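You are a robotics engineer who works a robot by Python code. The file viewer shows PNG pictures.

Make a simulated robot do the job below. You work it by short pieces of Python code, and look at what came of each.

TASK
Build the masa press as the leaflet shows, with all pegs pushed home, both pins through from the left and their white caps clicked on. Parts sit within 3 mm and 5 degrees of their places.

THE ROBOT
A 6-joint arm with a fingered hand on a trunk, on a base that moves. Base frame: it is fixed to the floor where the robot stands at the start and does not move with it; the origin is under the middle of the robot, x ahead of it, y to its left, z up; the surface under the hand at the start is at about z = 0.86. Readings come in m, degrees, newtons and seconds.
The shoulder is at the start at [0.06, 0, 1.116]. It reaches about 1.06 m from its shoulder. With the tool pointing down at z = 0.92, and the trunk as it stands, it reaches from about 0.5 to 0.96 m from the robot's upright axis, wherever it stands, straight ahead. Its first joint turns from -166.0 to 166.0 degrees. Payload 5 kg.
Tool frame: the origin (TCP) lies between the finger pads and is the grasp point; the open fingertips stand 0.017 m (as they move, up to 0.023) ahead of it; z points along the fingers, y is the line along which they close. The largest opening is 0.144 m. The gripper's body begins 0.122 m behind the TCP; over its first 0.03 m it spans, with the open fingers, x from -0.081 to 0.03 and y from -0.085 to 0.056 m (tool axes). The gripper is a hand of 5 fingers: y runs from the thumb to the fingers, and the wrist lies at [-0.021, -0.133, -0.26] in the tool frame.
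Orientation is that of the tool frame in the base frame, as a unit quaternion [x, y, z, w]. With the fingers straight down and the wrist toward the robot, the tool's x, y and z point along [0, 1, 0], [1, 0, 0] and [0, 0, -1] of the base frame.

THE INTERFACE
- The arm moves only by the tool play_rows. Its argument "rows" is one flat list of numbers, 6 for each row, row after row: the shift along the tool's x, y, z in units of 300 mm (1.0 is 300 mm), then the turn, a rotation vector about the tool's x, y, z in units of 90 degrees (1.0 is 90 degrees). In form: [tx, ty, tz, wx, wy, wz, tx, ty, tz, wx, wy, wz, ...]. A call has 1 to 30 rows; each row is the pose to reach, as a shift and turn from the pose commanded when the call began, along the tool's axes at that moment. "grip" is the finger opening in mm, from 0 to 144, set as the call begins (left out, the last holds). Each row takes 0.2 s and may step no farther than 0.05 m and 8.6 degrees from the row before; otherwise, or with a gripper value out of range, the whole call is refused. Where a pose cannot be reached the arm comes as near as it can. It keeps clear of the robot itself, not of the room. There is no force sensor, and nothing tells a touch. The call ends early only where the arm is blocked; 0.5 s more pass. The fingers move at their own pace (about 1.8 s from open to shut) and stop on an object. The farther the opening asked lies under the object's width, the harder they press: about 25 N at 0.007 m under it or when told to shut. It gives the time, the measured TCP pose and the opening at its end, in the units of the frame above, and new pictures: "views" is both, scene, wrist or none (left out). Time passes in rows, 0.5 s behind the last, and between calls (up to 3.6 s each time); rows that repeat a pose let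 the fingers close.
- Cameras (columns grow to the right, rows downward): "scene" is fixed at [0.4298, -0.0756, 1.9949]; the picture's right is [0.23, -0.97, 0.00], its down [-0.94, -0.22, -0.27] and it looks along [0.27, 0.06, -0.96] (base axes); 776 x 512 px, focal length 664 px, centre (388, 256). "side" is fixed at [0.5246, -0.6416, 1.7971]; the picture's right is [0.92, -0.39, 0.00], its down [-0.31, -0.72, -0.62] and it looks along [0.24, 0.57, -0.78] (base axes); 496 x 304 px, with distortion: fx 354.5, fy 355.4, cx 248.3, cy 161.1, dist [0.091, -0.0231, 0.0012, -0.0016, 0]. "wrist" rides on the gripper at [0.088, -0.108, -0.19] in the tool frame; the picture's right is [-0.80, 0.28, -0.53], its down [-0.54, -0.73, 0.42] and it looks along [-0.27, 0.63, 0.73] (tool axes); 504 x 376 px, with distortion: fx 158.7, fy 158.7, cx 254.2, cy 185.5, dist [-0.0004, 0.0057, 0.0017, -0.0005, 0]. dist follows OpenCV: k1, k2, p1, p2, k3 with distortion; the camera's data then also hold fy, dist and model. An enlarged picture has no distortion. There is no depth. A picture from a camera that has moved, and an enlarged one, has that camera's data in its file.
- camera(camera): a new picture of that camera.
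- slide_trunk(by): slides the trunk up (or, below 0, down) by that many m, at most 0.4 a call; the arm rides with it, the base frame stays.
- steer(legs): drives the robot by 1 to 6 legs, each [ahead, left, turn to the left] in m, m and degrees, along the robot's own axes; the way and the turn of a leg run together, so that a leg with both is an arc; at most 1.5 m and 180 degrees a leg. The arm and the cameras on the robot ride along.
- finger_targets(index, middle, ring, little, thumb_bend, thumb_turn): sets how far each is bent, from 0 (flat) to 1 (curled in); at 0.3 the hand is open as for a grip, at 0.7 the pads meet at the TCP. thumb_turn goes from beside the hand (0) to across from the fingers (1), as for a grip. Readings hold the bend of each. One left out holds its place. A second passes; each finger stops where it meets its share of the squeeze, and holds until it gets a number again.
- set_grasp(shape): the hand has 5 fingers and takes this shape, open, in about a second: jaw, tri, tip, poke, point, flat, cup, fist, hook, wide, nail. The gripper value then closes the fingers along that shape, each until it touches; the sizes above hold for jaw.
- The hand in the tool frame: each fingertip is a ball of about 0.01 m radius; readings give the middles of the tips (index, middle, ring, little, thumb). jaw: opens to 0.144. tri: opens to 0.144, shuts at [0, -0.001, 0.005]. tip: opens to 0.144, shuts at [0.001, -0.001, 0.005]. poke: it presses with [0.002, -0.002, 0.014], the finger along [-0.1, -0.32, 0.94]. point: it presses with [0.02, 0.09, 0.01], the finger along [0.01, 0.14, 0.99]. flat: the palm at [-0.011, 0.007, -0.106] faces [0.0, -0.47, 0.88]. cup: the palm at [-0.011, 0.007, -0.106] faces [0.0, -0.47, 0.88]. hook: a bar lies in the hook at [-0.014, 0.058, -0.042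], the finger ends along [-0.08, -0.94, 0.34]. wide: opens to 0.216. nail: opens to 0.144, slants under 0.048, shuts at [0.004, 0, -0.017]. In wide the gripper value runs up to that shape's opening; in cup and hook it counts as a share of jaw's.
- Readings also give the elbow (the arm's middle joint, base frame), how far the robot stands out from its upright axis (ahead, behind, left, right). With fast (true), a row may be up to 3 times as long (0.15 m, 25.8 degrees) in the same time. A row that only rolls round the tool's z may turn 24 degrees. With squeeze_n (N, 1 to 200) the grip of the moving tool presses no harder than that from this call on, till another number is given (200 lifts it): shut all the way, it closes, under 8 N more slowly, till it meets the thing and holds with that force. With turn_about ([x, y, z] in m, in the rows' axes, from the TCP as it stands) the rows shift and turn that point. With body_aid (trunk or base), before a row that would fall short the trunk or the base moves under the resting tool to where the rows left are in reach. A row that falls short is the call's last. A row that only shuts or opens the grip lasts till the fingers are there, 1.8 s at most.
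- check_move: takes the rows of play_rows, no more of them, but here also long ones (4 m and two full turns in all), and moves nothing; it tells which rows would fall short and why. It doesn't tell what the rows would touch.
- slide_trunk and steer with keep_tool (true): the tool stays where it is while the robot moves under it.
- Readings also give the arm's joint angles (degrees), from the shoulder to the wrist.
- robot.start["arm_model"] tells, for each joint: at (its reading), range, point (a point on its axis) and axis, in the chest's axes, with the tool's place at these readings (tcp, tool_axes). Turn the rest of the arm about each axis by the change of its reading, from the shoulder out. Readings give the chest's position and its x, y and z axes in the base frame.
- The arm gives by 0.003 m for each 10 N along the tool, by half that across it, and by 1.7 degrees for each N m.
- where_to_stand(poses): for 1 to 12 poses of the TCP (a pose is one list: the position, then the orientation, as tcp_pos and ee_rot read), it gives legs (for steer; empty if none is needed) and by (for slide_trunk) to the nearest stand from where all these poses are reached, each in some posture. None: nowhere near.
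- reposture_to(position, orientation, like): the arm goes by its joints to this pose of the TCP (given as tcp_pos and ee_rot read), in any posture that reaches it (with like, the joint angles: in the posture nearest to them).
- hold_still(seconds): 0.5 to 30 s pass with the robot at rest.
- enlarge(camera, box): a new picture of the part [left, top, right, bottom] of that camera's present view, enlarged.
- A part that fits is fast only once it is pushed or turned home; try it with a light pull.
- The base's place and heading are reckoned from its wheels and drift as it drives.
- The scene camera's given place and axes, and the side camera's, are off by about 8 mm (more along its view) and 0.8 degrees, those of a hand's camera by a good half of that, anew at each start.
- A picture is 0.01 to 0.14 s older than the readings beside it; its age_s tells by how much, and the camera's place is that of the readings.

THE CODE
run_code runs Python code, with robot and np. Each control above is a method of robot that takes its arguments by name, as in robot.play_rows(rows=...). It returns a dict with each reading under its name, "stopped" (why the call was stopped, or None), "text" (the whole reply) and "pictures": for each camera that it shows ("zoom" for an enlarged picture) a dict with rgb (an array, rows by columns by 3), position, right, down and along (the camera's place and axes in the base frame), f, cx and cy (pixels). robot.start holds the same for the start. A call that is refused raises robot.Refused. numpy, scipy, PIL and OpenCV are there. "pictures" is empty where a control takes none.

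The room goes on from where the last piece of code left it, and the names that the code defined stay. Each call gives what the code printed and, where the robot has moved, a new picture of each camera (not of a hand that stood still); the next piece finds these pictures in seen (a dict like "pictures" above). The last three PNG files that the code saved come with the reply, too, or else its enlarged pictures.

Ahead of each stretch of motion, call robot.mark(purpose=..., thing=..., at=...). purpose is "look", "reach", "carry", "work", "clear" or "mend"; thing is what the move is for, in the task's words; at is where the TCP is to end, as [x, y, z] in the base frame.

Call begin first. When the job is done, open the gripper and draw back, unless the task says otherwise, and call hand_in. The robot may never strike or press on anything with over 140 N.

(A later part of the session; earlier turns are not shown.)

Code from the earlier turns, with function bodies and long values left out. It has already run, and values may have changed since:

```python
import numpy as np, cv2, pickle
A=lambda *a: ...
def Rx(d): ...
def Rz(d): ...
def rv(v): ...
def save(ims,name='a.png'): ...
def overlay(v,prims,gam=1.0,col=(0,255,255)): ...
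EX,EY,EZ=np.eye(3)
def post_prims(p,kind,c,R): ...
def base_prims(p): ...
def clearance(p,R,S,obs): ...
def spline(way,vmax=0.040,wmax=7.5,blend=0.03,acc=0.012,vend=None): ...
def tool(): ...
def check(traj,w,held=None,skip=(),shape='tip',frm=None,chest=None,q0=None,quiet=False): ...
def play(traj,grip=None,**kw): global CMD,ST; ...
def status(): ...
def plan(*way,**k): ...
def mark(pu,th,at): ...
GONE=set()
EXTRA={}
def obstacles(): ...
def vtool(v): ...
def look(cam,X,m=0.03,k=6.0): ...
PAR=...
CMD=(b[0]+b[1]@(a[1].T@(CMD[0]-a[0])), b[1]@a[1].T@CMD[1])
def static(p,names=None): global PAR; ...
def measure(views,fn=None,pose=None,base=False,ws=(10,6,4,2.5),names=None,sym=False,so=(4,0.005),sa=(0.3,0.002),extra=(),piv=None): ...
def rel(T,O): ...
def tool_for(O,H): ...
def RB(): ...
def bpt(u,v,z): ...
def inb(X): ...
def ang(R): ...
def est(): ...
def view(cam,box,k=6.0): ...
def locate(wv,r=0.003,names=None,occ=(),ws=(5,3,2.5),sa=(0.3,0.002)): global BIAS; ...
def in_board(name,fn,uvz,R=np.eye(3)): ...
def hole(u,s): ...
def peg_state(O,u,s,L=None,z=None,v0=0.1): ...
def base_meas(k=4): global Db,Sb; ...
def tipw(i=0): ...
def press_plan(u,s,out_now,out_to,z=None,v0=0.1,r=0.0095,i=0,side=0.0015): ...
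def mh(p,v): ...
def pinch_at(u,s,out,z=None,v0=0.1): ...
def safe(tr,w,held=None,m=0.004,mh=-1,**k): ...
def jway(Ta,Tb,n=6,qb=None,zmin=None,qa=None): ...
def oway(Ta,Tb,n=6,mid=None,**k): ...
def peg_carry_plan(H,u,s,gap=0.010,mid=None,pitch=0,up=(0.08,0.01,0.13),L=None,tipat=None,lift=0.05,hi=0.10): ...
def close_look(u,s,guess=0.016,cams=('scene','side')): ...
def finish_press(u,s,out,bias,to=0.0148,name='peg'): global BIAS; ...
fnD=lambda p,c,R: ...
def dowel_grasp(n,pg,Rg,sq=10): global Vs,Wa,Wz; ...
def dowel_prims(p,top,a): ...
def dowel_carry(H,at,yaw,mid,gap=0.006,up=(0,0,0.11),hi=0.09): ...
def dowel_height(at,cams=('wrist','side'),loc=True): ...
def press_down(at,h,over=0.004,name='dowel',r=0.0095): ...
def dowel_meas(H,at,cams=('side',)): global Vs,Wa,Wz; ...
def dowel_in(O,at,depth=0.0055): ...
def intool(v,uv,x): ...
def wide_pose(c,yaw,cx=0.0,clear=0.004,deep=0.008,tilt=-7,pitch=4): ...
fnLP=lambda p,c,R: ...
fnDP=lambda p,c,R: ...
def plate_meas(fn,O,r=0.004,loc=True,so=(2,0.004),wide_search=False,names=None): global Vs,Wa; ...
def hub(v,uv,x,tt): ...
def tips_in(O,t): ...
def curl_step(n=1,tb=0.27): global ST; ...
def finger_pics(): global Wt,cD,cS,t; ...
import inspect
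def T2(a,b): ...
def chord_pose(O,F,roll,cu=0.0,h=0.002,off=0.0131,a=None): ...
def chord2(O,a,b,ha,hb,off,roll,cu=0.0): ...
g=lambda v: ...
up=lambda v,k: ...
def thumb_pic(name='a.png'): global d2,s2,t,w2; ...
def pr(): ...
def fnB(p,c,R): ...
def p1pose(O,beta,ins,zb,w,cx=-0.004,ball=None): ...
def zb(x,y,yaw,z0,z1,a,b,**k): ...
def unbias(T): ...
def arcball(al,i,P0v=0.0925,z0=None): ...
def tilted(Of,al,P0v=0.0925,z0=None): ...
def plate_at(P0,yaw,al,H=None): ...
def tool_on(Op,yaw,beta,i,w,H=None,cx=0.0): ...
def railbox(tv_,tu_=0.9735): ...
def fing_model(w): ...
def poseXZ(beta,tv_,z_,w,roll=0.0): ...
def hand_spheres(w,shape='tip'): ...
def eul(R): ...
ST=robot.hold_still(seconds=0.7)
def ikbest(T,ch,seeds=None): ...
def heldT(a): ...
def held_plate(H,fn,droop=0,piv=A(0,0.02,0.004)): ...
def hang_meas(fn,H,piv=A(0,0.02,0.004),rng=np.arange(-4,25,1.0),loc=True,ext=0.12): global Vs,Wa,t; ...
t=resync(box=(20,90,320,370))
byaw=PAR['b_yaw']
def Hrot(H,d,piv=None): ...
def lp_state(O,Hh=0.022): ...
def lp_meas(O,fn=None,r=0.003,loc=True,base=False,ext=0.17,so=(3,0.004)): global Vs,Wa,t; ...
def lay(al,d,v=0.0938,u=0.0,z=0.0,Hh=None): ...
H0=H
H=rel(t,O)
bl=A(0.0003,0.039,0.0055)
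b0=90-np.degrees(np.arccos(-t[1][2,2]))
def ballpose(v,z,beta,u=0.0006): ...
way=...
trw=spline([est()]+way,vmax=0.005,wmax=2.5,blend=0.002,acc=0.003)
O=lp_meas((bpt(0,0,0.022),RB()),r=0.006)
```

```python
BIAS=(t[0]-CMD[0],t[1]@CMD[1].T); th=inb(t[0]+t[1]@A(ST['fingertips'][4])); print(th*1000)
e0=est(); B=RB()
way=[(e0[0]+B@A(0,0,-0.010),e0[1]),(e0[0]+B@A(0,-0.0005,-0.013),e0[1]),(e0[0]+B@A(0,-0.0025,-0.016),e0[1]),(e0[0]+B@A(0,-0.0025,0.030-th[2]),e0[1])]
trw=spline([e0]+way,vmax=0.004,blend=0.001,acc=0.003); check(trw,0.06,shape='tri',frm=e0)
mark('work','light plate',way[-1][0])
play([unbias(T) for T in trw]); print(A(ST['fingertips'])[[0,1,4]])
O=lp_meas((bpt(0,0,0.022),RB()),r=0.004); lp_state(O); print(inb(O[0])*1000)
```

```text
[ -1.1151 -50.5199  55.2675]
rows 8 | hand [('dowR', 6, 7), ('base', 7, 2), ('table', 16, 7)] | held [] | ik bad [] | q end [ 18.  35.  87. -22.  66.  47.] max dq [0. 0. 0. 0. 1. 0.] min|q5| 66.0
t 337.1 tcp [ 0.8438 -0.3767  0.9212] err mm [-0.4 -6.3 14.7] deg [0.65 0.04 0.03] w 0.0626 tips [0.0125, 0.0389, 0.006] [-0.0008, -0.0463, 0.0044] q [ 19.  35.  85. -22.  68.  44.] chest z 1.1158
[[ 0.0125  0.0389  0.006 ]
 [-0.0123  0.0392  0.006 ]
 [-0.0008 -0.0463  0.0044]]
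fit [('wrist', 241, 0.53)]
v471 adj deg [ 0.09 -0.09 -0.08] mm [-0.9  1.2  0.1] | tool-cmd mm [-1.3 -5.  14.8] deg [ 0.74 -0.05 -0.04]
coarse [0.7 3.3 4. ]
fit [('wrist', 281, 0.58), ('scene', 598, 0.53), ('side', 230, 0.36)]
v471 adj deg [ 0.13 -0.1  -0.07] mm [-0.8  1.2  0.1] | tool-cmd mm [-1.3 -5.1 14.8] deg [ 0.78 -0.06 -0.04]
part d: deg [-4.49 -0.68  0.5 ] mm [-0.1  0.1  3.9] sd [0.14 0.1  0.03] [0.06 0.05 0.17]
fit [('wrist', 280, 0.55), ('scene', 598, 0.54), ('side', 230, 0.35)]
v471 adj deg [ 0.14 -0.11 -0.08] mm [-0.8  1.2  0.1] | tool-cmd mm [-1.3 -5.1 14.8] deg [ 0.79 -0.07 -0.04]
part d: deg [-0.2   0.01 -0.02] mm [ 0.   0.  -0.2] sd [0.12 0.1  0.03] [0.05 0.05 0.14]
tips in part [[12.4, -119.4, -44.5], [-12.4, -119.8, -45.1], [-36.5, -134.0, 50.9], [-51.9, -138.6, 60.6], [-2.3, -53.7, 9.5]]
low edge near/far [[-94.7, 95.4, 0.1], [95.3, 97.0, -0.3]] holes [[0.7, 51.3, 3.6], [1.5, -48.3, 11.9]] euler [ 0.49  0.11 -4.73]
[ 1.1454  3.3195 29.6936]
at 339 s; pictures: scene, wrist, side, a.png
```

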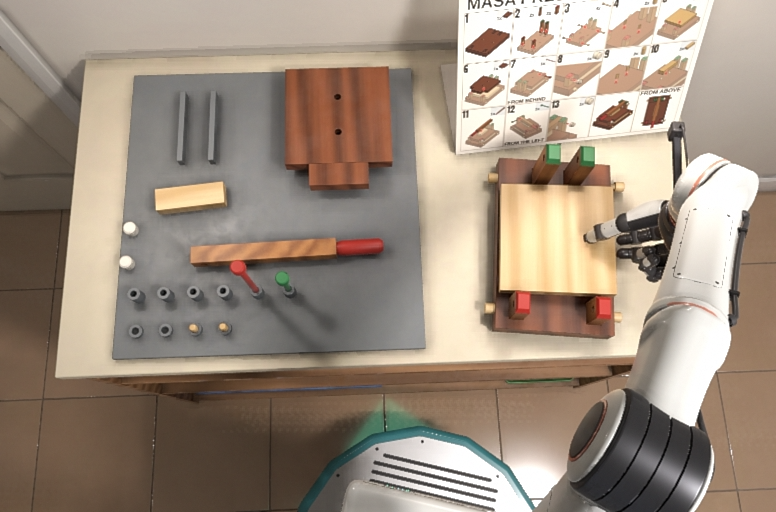

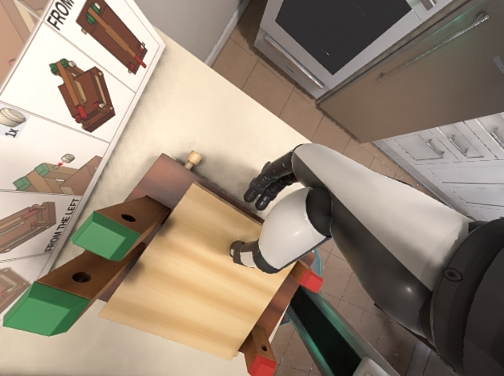

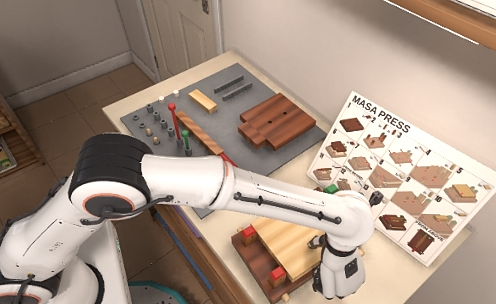

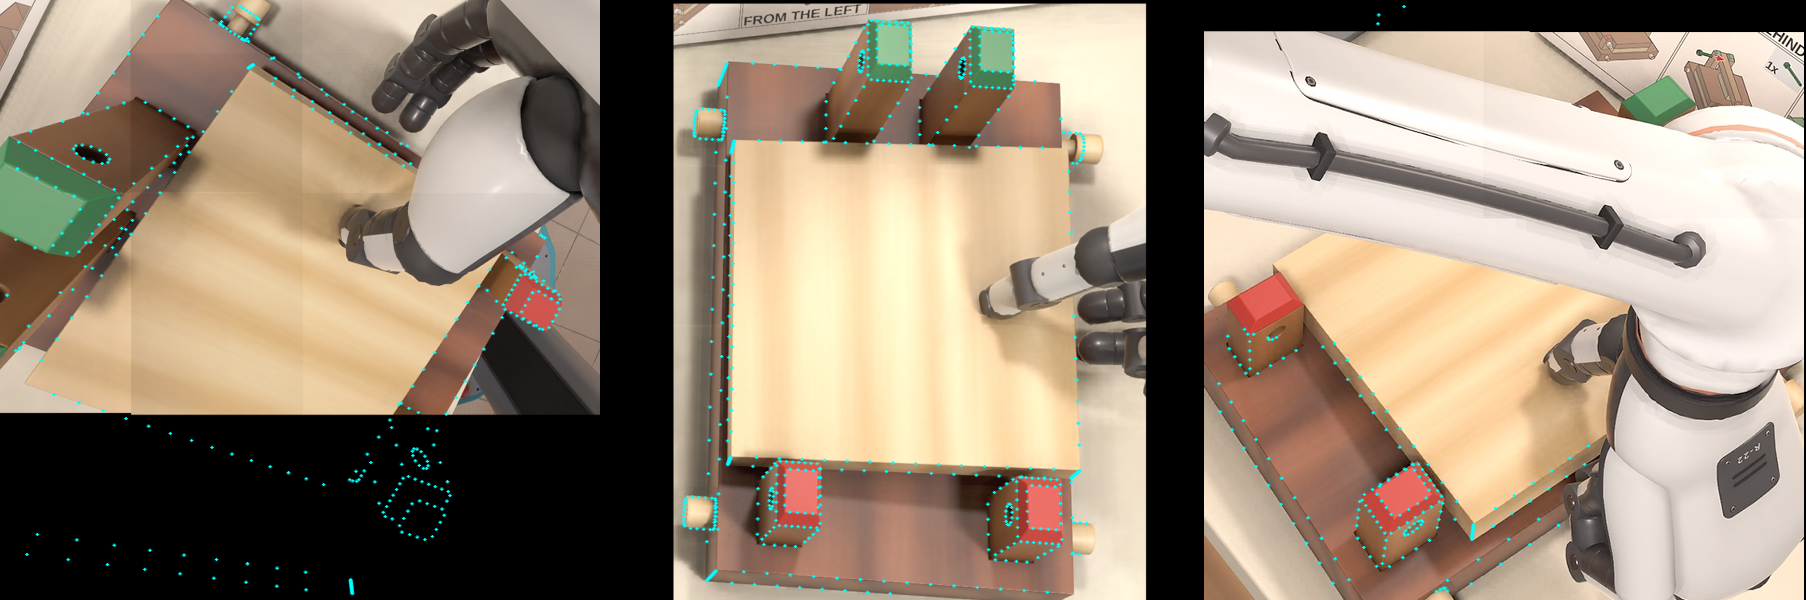

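```python
mark('work','light plate',CMD[0]+B@A(-0.003,-0.0055,0.007))
play(plan((CMD[0]+B@A(-0.0008,-0.001,0.005),CMD[1]),(CMD[0]+B@A(-0.003,-0.0055,0.007),CMD[1]),vmax=0.003,acc=0.003,blend=0.001)); print(A(ST['fingertips'])[[0,1,4]])
O=lp_meas((bpt(0,0,0.025),RB()@Rx(-2)),r=0.005); lp_state(O); print(inb(O[0])*1000)
```

```text
t 339.9 tcp [ 0.8391 -0.3806  0.9184] err mm [-3.  -4.3  4.9] deg [-0.35  0.32  0.01] w 0.0545 tips [0.0125, 0.0389, 0.006] [0.0013, -0.0343, 0.0036] q [ 19.  34.  86. -23.  67.  45.] chest z 1.1158
[[ 0.0125  0.0389  0.006 ]
 [-0.0123  0.0392  0.006 ]
 [ 0.0013 -0.0343  0.0036]]
fit [('wrist', 224, 0.53)]
v474 adj deg [ 0.1   0.02 -0.03] mm [ 0.6 -0.5 -0.1] | tool-cmd mm [-2.5 -4.8  4.8] deg [-0.25  0.33 -0.02]
coarse [-0.8 -0.8 -4.2]
fit [('wrist', 270, 0.5), ('scene', 600, 0.51), ('side', 218, 0.32)]
v474 adj deg [ 0.16 -0.01 -0.03] mm [ 0.6 -0.5 -0. ] | tool-cmd mm [-2.5 -4.8  4.9] deg [-0.19  0.31 -0.02]
part d: deg [ 2.06  0.34 -0.47] mm [ 0.1 -0.2  0.9] sd [0.11 0.09 0.03] [0.05 0.04 0.14]
fit [('wrist', 272, 0.5), ('scene', 600, 0.51), ('side', 218, 0.33)]
v474 adj deg [ 0.16 -0.01 -0.03] mm [ 0.6 -0.5  0. ] | tool-cmd mm [-2.5 -4.8  4.9] deg [-0.19  0.3  -0.02]
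part d: deg [ 0.02 -0.01  0.  ] mm [-0.  0.  0.] sd [0.11 0.09 0.03] [0.05 0.04 0.14]
tips in part [[12.1, -123.7, -29.0], [-12.7, -124.6, -29.2], [-35.6, -129.5, 68.0], [-50.9, -133.4, 78.3], [-0.9, -63.7, 12.5]]
low edge near/far [[-95.1, 94.9, -0.0], [94.9, 93.3, -0.1]] holes [[-0.5, 49.1, -0.1], [-1.3, -50.9, -0.3]] euler [-0.47  0.01  0.1 ]
[-0.9077 -0.915  21.7899]
at 340 s; pictures: scene, wrist, side, a.png
```

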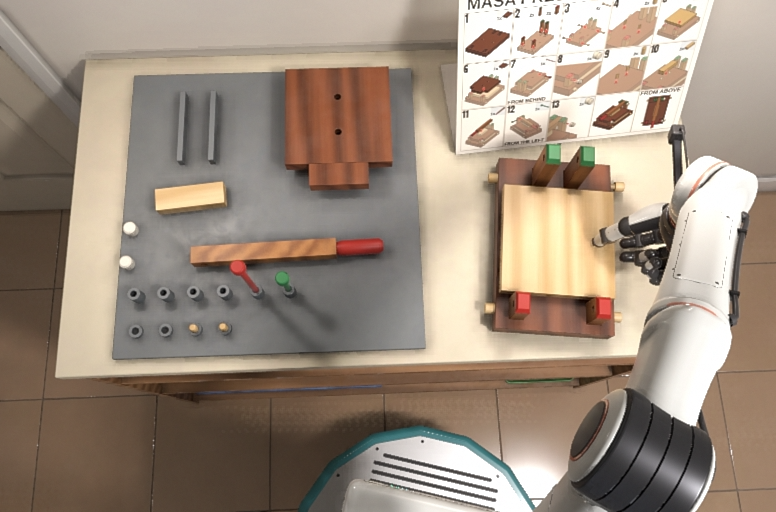

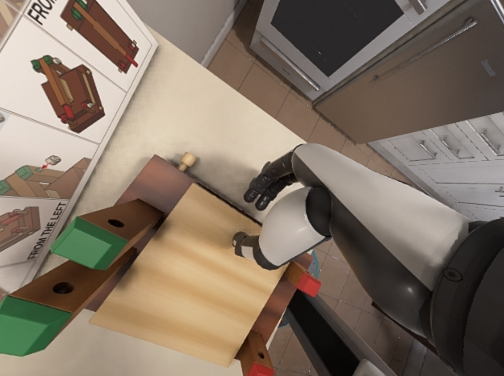

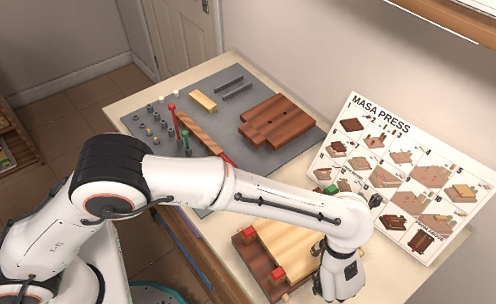

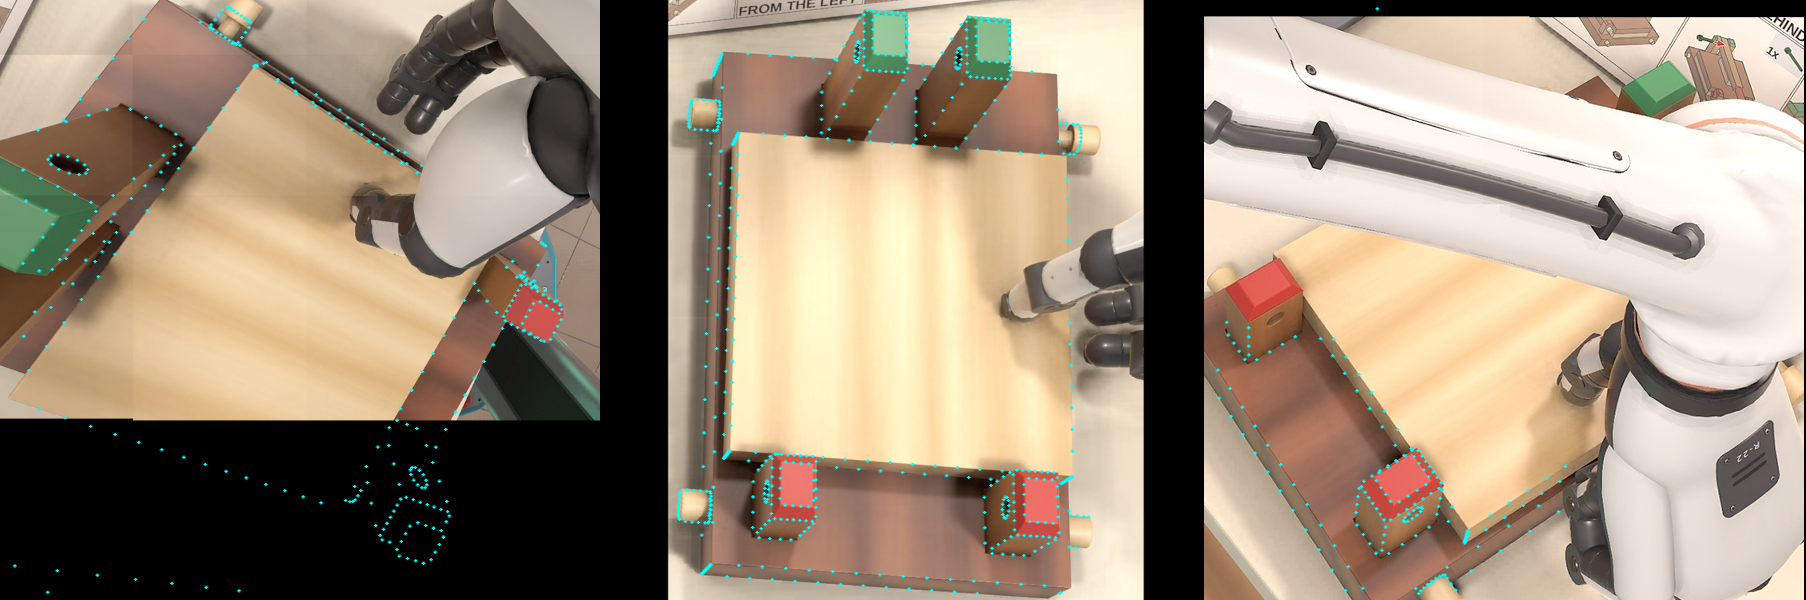

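```python
Olp=O; LPB=(inb(O[0]),RB().T@O[1])
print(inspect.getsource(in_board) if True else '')
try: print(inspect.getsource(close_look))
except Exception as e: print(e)
in_board('lpB',fnLP,[LPB[0][0],LPB[0][1],0.0218],Rz(-0.47))
for k in ('dowL','dowR'): EXTRA.pop(k,None)
ims=[]
for u_,s_ in ((0.12,-1),(-0.12,-1),(0.12,1),(-0.12,1)):
    X=hole(u_,s_)+RB()[:,1]*s_*0.008; v=look('scene',[X],0.03); v.masks=[]; ims.append(overlay(v.around(X,0.03,330),static(PAR),0.8))
X=hole(0.12,-1); v=look('wrist',[X],0.03); v.masks=[]; v.adj=np.zeros(6); ims.append(overlay(v.around(X,0.035,330),static(PAR),0.8))
save(ims,'a.png')
```

```text
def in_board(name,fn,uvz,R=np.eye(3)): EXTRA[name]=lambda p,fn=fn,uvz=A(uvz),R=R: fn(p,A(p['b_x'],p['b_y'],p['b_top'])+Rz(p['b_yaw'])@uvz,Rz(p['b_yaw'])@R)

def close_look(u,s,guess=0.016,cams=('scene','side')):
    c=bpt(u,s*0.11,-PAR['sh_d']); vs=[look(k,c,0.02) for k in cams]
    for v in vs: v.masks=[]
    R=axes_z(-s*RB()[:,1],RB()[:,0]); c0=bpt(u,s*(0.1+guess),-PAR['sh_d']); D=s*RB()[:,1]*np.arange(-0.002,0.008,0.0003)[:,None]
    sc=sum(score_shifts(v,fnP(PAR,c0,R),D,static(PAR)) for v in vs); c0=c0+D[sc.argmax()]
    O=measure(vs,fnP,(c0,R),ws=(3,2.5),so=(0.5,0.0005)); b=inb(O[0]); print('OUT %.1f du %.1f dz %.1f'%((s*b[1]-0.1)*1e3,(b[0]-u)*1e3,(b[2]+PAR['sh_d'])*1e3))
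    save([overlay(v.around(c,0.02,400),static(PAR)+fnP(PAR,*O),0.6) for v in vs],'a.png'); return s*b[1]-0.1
at 340 s; pictures: a.png
```

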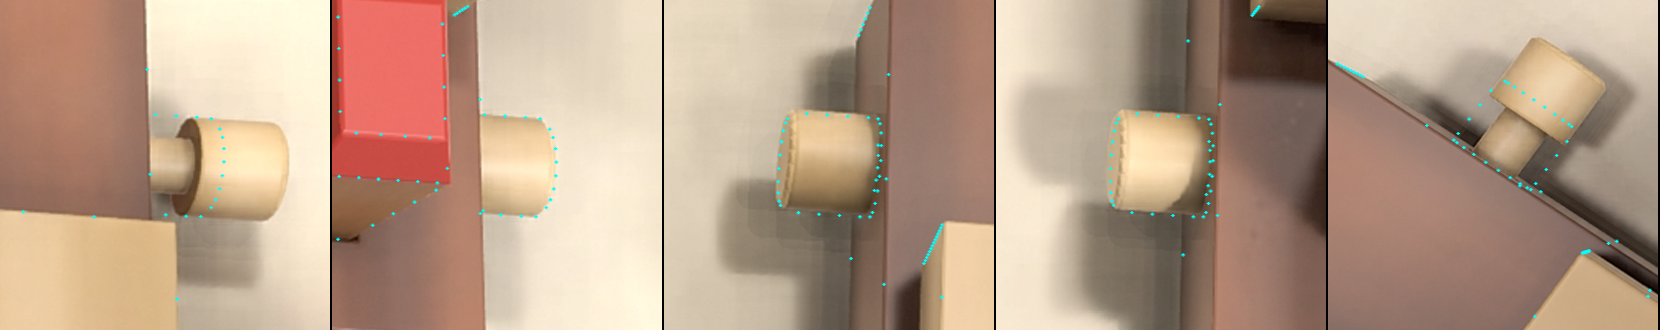

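```python
import inspect
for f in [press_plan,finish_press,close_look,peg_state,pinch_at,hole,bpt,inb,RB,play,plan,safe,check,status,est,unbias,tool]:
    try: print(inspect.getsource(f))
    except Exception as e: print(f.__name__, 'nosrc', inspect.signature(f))
status()
print(PAR)
print(EXTRA.keys() if hasattr(EXTRA,'keys') else EXTRA)
print(GONE)
```

```text
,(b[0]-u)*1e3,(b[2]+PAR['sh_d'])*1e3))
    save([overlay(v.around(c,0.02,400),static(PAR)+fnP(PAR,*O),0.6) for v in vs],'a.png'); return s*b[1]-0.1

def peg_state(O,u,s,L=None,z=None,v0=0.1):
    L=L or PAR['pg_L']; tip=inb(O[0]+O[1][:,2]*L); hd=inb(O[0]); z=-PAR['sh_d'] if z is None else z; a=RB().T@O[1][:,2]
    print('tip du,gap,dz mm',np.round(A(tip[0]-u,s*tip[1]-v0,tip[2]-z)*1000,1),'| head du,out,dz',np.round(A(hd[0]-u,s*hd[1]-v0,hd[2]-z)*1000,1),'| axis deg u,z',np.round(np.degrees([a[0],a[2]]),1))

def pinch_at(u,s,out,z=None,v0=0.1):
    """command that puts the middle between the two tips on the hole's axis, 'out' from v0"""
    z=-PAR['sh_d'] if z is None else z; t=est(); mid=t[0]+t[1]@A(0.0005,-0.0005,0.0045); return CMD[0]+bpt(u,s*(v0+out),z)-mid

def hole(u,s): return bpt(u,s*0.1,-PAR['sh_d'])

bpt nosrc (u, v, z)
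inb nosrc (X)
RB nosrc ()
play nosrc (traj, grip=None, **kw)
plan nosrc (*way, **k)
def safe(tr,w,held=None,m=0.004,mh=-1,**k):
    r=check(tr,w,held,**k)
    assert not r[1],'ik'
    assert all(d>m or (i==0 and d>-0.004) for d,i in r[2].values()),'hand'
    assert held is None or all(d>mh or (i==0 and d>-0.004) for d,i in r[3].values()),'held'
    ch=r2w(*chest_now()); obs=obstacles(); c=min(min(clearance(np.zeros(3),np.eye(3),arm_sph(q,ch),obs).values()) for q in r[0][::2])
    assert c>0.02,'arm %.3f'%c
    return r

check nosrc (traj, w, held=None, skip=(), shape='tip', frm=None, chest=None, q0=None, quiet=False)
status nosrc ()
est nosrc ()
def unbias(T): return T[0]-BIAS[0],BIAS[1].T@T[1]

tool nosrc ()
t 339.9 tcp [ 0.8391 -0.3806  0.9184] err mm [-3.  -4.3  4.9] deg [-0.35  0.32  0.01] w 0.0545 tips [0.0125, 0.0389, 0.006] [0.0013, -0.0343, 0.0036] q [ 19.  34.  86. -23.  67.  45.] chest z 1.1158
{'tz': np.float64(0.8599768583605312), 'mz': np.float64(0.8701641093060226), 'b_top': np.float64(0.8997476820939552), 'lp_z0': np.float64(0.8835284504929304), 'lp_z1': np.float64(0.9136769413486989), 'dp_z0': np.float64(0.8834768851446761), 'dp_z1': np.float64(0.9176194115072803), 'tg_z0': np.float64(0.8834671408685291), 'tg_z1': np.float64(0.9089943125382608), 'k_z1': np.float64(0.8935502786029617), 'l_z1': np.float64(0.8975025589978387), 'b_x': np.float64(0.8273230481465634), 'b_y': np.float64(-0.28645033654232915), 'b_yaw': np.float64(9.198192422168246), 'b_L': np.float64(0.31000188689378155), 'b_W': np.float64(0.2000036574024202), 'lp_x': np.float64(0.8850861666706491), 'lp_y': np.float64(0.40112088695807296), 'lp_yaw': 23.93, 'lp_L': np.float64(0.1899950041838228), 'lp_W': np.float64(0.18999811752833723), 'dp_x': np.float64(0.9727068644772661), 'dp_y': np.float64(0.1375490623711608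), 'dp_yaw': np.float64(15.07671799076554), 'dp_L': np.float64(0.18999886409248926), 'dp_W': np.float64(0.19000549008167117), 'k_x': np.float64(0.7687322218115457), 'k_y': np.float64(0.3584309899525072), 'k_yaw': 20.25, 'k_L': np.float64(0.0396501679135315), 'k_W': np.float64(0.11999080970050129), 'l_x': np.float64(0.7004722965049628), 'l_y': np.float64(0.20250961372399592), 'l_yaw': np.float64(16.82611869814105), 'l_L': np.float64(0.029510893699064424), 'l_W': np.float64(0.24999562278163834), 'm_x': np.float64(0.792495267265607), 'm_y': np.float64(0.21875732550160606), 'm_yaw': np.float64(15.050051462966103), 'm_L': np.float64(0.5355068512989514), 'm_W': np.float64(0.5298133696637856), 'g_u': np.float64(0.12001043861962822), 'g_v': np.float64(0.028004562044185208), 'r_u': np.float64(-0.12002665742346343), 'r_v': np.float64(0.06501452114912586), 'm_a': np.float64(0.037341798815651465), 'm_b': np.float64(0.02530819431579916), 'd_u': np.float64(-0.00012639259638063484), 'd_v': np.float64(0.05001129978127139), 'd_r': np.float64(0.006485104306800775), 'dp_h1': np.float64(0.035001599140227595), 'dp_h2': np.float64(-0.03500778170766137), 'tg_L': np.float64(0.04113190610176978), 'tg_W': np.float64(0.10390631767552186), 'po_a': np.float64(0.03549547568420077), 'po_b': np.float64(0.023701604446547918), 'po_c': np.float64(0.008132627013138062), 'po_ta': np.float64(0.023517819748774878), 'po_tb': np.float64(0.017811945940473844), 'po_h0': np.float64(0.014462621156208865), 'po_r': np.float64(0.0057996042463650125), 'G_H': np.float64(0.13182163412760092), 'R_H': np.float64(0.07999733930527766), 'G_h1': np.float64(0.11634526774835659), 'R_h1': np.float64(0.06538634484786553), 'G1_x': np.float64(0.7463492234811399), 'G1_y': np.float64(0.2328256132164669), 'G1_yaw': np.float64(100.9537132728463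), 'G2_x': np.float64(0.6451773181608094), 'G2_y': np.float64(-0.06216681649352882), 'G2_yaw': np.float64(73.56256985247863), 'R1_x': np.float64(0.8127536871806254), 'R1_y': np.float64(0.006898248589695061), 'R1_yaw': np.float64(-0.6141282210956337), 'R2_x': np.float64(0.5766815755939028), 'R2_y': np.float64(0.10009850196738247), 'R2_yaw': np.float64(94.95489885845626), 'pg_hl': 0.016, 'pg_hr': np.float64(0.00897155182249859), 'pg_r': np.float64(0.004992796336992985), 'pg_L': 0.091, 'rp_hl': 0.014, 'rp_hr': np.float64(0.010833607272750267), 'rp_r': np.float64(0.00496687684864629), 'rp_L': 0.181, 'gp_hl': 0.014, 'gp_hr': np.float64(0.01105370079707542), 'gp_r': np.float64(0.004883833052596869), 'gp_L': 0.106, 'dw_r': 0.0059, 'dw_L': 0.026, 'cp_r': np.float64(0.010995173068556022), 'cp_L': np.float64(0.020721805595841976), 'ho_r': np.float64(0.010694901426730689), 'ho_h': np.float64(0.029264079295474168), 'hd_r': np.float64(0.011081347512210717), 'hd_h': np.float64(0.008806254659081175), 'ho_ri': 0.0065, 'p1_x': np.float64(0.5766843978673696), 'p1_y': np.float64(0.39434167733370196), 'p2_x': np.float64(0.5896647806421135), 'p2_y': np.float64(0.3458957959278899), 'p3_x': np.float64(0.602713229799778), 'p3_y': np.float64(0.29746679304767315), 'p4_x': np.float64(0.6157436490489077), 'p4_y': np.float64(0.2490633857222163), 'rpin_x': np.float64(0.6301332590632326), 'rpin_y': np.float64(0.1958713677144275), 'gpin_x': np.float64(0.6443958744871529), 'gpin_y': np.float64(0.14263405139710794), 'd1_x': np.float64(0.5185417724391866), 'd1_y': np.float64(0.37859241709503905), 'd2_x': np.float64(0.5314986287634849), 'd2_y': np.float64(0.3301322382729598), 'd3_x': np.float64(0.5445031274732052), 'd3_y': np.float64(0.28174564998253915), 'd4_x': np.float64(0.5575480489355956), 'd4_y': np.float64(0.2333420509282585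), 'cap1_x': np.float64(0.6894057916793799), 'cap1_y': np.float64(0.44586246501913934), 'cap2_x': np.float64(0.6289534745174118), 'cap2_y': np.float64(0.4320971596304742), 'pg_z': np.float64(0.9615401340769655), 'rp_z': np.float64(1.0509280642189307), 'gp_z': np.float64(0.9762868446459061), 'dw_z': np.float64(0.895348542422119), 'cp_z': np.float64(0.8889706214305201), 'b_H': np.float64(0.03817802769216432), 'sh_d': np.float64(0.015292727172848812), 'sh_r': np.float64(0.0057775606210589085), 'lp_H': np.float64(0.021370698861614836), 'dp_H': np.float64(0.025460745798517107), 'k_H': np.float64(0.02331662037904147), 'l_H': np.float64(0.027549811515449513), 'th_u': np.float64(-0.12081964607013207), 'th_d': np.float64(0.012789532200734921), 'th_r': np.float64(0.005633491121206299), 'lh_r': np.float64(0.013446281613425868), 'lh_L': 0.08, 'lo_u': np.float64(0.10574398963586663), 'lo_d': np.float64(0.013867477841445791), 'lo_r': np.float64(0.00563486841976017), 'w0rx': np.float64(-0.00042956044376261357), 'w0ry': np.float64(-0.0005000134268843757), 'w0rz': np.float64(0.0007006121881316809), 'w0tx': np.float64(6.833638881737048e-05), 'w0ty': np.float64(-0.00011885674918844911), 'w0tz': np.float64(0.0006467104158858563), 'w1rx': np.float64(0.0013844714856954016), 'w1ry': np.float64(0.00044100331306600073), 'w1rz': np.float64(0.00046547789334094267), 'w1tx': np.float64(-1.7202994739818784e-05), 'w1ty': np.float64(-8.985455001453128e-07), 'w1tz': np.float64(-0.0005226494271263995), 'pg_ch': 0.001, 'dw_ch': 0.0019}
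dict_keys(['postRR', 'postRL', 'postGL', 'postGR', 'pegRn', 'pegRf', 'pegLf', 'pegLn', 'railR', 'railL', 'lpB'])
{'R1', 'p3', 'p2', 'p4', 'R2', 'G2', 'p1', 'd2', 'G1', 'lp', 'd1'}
at 340 s; pictures: none, as the robot has not moved
```

```python
ims=[robot.camera(camera=c)['pictures'][c]['rgb'] for c in ['scene','side','wrist']]
from PIL import Image
for i,im in enumerate(ims): Image.fromarray(im).resize((im.shape[1]*3//2,im.shape[0]*3//2),Image.LANCZOS).save(f'v{i}.png')
```

```text
at 340 s; pictures: v0.png, v1.png, v2.png
```

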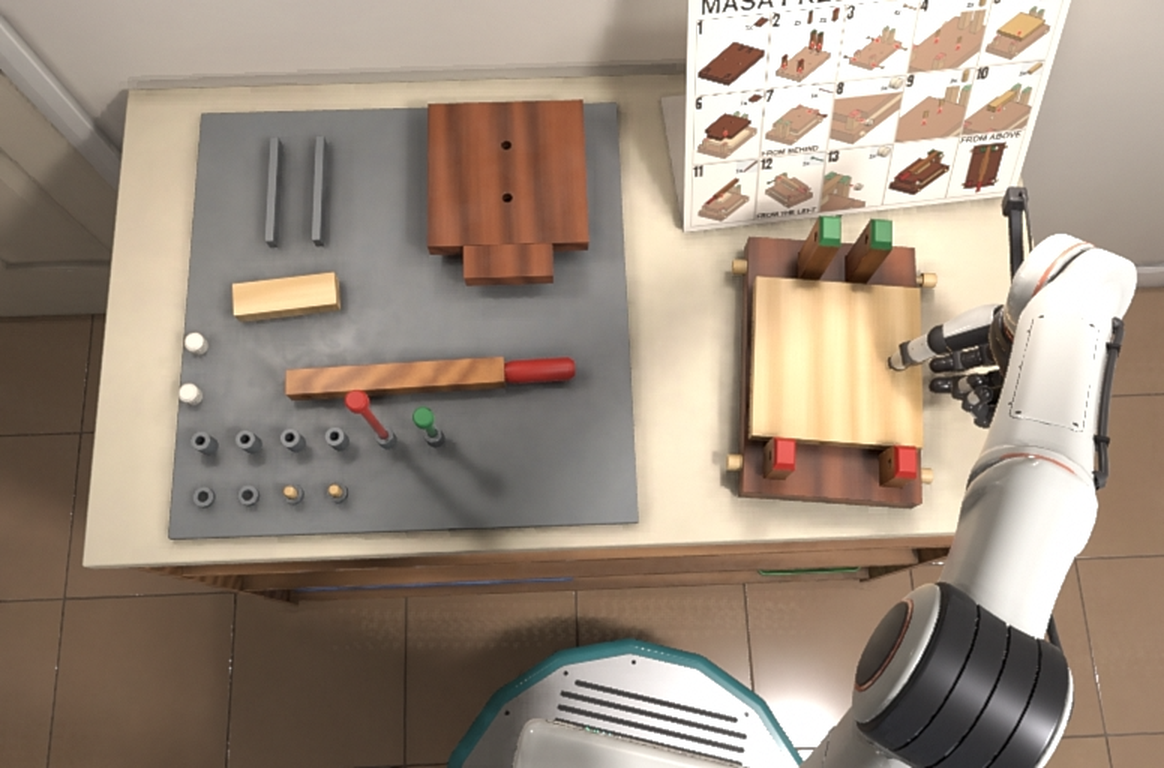

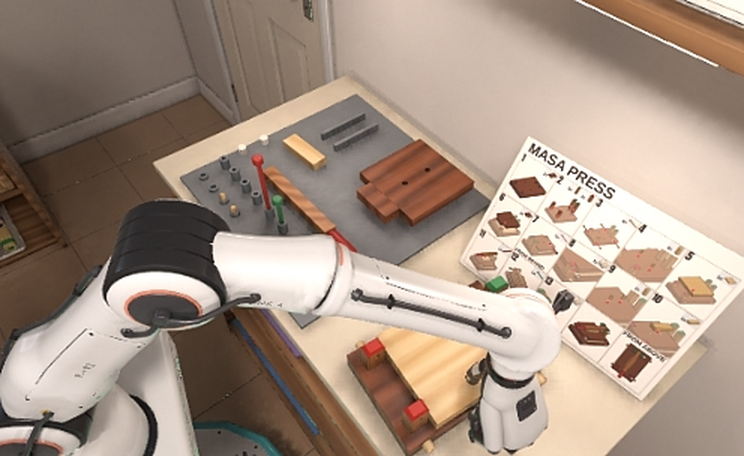

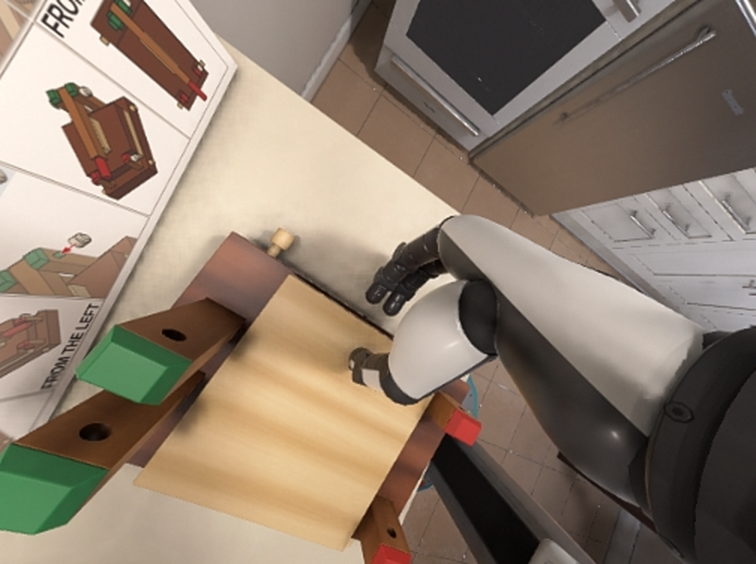

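```python
print(close_look(0.12,-1,guess=0.026,cams=('scene','wrist')))
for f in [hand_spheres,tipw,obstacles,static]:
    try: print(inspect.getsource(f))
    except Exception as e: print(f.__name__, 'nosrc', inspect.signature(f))
print(ST.keys())
print(np.round(RB().T@CMD[1],3))
for i in range(5): 
    try: print(i,np.round(inb(tipw(i))*1000,1))
    except Exception as e: print(e)
print(BIAS)
```

```text
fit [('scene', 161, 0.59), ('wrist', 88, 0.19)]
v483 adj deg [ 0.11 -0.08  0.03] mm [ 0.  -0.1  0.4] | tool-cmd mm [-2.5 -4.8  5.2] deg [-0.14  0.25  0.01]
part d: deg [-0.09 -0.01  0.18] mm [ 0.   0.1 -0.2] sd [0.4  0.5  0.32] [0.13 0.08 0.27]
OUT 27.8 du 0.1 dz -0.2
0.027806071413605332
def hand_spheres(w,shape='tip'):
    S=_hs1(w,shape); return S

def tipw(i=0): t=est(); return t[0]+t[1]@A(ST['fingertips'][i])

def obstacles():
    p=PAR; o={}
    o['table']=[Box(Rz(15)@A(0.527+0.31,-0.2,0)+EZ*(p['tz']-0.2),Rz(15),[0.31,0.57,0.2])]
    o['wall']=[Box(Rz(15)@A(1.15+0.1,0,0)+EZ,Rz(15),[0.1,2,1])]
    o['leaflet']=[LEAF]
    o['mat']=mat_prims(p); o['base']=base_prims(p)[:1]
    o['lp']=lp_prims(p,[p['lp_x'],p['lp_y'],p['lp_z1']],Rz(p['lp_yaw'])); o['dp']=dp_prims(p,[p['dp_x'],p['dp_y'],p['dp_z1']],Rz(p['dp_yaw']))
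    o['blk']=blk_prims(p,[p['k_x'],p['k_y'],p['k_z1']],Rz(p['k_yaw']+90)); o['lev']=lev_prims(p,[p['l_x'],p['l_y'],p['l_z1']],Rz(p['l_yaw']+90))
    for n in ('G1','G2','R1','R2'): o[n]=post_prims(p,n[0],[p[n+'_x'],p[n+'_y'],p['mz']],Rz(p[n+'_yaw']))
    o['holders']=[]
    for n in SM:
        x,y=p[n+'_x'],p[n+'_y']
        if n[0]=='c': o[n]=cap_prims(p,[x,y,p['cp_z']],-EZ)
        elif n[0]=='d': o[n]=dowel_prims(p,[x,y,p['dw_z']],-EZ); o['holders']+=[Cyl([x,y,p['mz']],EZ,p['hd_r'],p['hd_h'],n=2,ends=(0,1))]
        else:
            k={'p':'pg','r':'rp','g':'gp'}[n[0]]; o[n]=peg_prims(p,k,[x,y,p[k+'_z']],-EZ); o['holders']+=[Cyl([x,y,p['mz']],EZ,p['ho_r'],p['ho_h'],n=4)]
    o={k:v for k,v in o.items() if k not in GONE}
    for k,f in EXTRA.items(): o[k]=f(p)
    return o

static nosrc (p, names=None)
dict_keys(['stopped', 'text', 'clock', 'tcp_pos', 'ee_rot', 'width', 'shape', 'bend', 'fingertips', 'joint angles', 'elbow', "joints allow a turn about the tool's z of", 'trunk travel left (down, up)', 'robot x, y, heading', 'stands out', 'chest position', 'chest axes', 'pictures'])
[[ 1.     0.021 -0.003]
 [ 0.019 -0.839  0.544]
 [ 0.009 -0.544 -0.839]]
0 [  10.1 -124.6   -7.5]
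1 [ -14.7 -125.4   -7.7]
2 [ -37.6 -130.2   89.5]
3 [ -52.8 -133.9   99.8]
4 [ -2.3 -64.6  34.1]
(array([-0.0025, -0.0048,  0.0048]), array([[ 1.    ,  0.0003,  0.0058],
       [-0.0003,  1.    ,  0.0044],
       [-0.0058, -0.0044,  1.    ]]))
at 340 s; pictures: a.png
```

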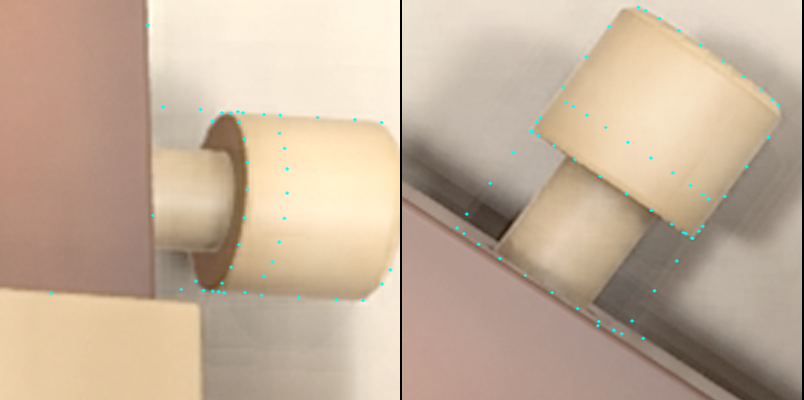

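```python
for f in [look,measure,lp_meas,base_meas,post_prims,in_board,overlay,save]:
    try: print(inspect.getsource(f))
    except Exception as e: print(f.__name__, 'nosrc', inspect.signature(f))
vs=[look(k,bpt(0.12,0,0.04),0.085) for k in ('scene','wrist')]
save([v.around(bpt(0.12,0,0.04),0.085,600).rgb if hasattr(v.around(bpt(0.12,0,0.04),0.085,600),'rgb') else None for v in vs],'a.png')
```

```text
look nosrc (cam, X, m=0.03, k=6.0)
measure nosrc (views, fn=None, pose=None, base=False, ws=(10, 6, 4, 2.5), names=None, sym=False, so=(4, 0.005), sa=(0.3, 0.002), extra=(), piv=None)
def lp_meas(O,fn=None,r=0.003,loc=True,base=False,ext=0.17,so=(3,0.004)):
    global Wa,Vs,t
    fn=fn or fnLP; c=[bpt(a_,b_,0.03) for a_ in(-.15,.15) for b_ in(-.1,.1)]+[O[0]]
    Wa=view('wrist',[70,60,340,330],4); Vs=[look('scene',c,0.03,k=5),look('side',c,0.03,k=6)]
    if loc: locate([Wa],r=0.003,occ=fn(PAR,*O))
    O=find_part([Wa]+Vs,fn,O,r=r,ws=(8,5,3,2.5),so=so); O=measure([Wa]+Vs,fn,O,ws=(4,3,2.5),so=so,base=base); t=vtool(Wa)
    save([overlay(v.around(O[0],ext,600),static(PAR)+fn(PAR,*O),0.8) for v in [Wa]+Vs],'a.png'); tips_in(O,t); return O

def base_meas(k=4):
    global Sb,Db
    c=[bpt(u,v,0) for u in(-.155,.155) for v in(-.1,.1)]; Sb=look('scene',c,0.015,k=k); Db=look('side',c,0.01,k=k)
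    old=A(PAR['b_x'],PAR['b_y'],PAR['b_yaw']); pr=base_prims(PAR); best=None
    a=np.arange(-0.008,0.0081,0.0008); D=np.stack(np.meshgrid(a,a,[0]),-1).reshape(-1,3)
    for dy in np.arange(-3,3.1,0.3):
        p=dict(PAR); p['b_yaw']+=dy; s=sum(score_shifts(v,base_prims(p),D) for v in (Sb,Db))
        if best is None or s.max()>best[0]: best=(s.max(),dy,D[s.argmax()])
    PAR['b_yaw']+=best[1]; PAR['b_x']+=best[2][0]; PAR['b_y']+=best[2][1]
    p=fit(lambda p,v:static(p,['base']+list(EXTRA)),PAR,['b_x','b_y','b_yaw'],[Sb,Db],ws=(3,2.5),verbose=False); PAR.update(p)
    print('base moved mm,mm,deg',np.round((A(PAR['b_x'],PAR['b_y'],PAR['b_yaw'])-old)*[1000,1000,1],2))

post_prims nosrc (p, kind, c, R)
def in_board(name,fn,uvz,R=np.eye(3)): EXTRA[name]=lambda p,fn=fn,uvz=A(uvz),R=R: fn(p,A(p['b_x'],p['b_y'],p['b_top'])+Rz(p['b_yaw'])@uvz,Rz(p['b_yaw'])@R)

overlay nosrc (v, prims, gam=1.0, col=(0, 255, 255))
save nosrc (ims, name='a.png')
at 340 s; pictures: a.png
```

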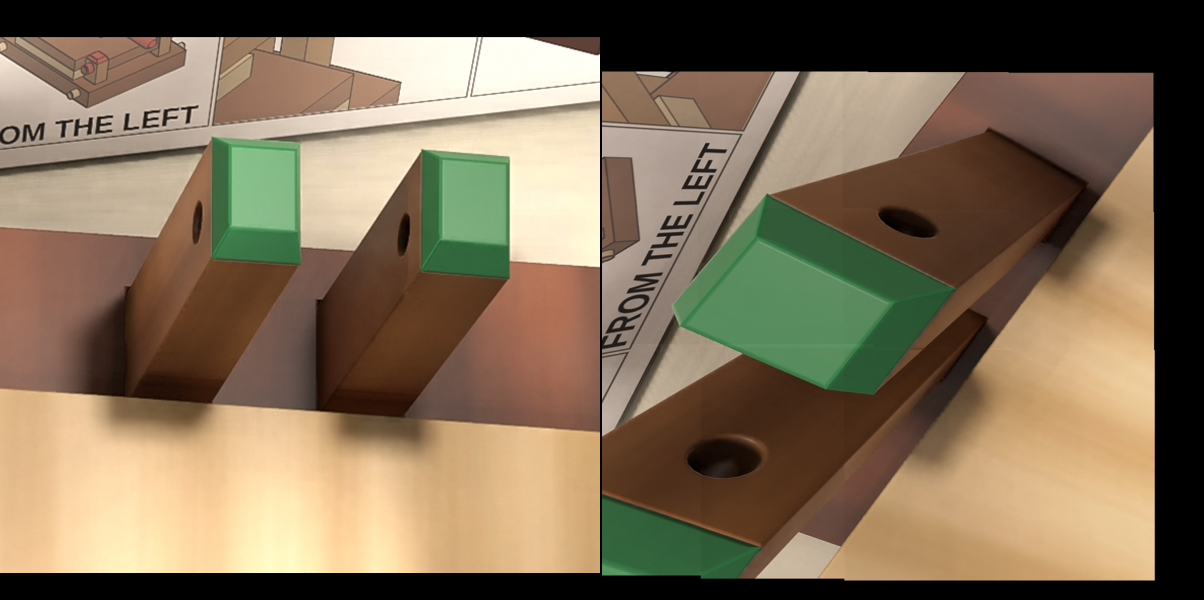

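```python
Wa=view('wrist',[0,110,260,376],4); Sg=look('scene',bpt(0.12,0,0.04),0.09,k=6)
locate([Wa],r=0.002)
for n,v in(('postGR',-1),('postGL',1)):
    d=EXTRA[n].__defaults__; fn,uvz,R=d
    O0=(bpt(*uvz),RB()@R)
    O=measure([Wa,Sg],fn,O0,ws=(4,3,2.5),names=[k for k in ['base']+list(EXTRA) if k!=n])
    print(n,np.round(uvz*1000,1),np.round(inb(O[0])*1000,1),np.round(np.degrees(RB().T@O[1][:,2]),2))
save([overlay(v.around(bpt(0.12,0,0.04),0.085,600),static(PAR),0.8) for v in (Wa,Sg)],'a.png')
# press path
u,s=0.12,-1
off=tipw(0)-CMD[0]
at=lambda o,z=-PAR['sh_d']+0.001:bpt(u,s*(0.1+o+0.0095),z)-off
p1=CMD[0]-RB()[:,1]*0.016+EZ*0.002
tr=plan((p1,CMD[1]),(at(0.034),CMD[1]),(at(0.029),CMD[1]),vmax=0.025,acc=0.008,blend=0.008)
tr2=spline([tr[-1],(at(0.015),CMD[1])],vmax=0.003,acc=0.003)
r=check(tr+tr2,0.0545,shape='tri')
```

```text
fit [('wrist', 273, 0.46)]
v486 adj deg [0.02 0.01 0.04] mm [ 0.  -0.1  0.1] | tool-cmd mm [-2.4 -4.9  4.8] deg [-0.23  0.35  0.02]
fit [('wrist', 276, 0.36), ('scene', 239, 0.54)]
v486 adj deg [0.03 0.01 0.04] mm [ 0.  -0.1  0.1] | tool-cmd mm [-2.4 -4.9  4.8] deg [-0.22  0.35  0.02]
part d: deg [ 0.25  0.16 -1.31] mm [-0.2  0.4  0.4] sd [0.11 0.1  0.18] [0.21 0.24 0.11]
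postGR [120. -28. -30.] [119.8 -27.6 -29.6] [ 0.12 -0.27 57.3 ]
fit [('wrist', 275, 0.39), ('scene', 239, 0.5)]
v486 adj deg [-0.01 -0.02  0.04] mm [ 0.  -0.1  0.2] | tool-cmd mm [-2.5 -4.9  5. ] deg [-0.26  0.31  0.02]
part d: deg [ 0.3   0.19 -0.16] mm [-0.5  0.7  0.3] sd [0.11 0.1  0.18] [0.23 0.25 0.09]
postGL [120.  28. -30.] [119.6  28.8 -29.7] [ 0.14 -0.32 57.29]
rows 13 | hand [('lpB', -7, 5), ('pegRf', -7, 12), ('postGR', 7, 12), ('base', 9, 12)] | held [] | ik bad [] | q end [ 14.  52.  57. -27.  80.  44.] max dq [1. 4. 6. 1. 3. 1.] min|q5| 66.0
at 340 s; pictures: a.png
```

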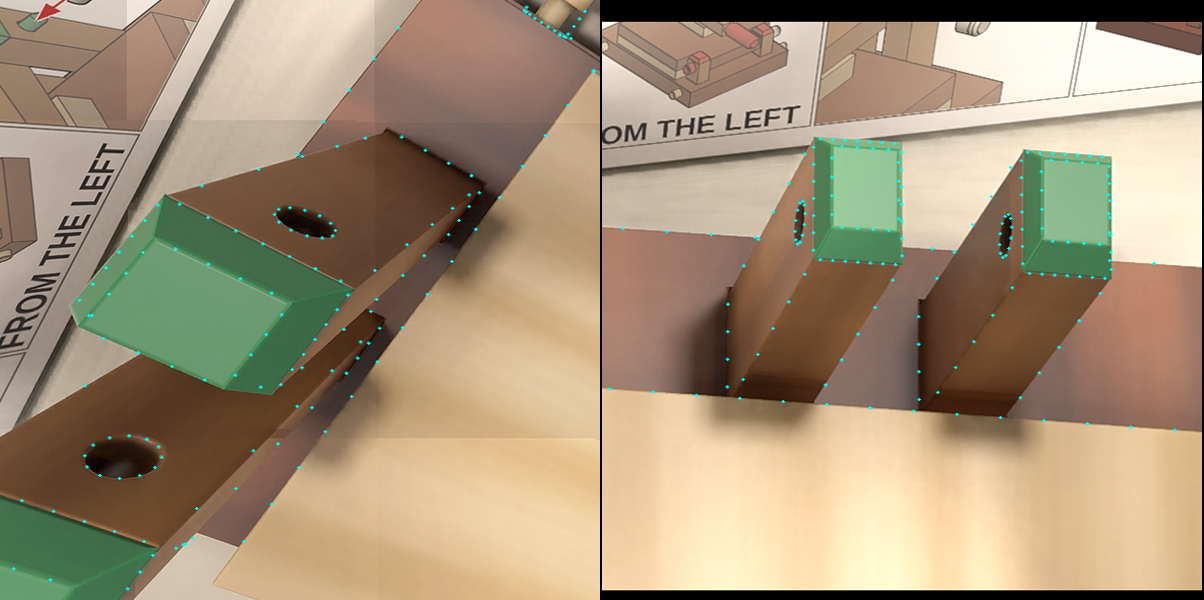

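```python
BIAS=(t[0]-CMD[0],t[1]@CMD[1].T)
ub=RB()[:,0]
Rn=rv(ub*np.radians(11))@CMD[1] if (rv(ub*np.radians(11))@CMD[1])[2,2]>CMD[1][2,2] else rv(-ub*np.radians(11))@CMD[1]
print(np.round(RB().T@Rn,3))
tp=A(ST['fingertips'][0])
def atR(o,R,z=-PAR['sh_d']+0.0005,u=0.12,s=-1): return bpt(u,s*(0.1+o+0.0095),z)-(BIAS[1]@R)@tp-BIAS[0]
Rm=rv(ub*np.radians(5)*np.sign((Rn@CMD[1].T)[2,1]))@CMD[1]
way=[(atR(0.031,Rm,z=-0.006,u=0.035),Rm),(atR(0.035,Rn,z=-0.012,u=0.098),Rn),(atR(0.032,Rn),Rn)]
tr=spline([tuple(CMD)]+way,vmax=0.022,acc=0.008)
tr2=spline([tr[-1],(atR(0.015,Rn),Rn)],vmax=0.003,acc=0.003)
r=check(tr,0.0545,shape='tri'); r=check(tr+tr2,0.0545,shape='tri')
for T in tr: print(np.round(inb(T[0]+BIAS[0]+BIAS[1]@T[1]@tp)*1000,1),np.round(inb(T[0]+BIAS[0]+BIAS[1]@T[1]@A(ST['fingertips'][4]))*1000,1))
```

```text
[[ 1.     0.021 -0.003]
 [ 0.017 -0.72   0.694]
 [ 0.013 -0.694 -0.72 ]]
rows 8 | hand [('lpB', -1, 0), ('table', 8, 7), ('pegRf', 11, 7), ('base', 11, 0)] | held [] | ik bad [] | q end [ 20.  61.  42. -22.  95.  30.] max dq [1. 5. 8. 2. 5. 3.] min|q5| 67.0
rows 14 | hand [('pegRf', -6, 13), ('lpB', -1, 0), ('table', 8, 8), ('base', 10, 13)] | held [] | ik bad [] | q end [ 19.  59.  47. -21.  92.  32.] max dq [1. 5. 8. 2. 5. 3.] min|q5| 67.0
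[  16.  -128.4   -7.1] [  3.5 -69.2  35.7]
[  27.9 -134.9   -6.7] [ 15.4 -77.4  38.4]
[  46.8 -140.    -7.5] [ 34.4 -84.5  40. ]
[  67.  -142.6   -9.1] [ 54.6 -89.   40.5]
[  87.  -143.2  -11.1] [ 74.6 -91.1  40. ]
[ 102.9 -143.4  -12.7] [ 90.5 -92.2  39.4]
[ 113.9 -142.3  -14. ] [101.5 -91.4  38.3]
[ 120.  -141.5  -14.8] [107.6 -90.5  37.5]
at 340 s; pictures: none, as the robot has not moved
```

```python
mark('mend','far right peg',tr[-1][0]); play(tr)
Wa=view('wrist',[120,100,340,330],4); locate([Wa],r=0.003); t=vtool(Wa); BIAS=(t[0]-CMD[0],t[1]@CMD[1].T)
print(np.round(inb(tipw(0))*1000,1),np.round(inb(tipw(4))*1000,1))
Sg=look('scene',bpt(0.12,-0.12,0),0.06,k=6)
save([overlay(v.around(bpt(0.12,-0.12,-0.01),0.06,600),static(PAR),0.8) for v in (Wa,Sg)],'a.png')
```

```text
t 341.9 tcp [ 0.9525 -0.3858  0.9131] err mm [-1.6 -5.   1.9] deg [-0.54  0.51 -0.27] w 0.0569 tips [0.0125, 0.0389, 0.006] [0.0004, -0.0397, 0.0046] q [ 20.  61.  42. -23.  95.  30.] chest z 1.116
fit [('wrist', 262, 0.31)]
v488 adj deg [-0.53  0.12 -0.08] mm [-1.1 -0.5 -2.1] | tool-cmd mm [-3.6 -5.3  2.7] deg [-0.72  0.42 -0.1 ]
[ 118.7 -142.1  -16.8] [105.5 -86.1  38.1]
at 342 s; pictures: scene, wrist, side, a.png
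```

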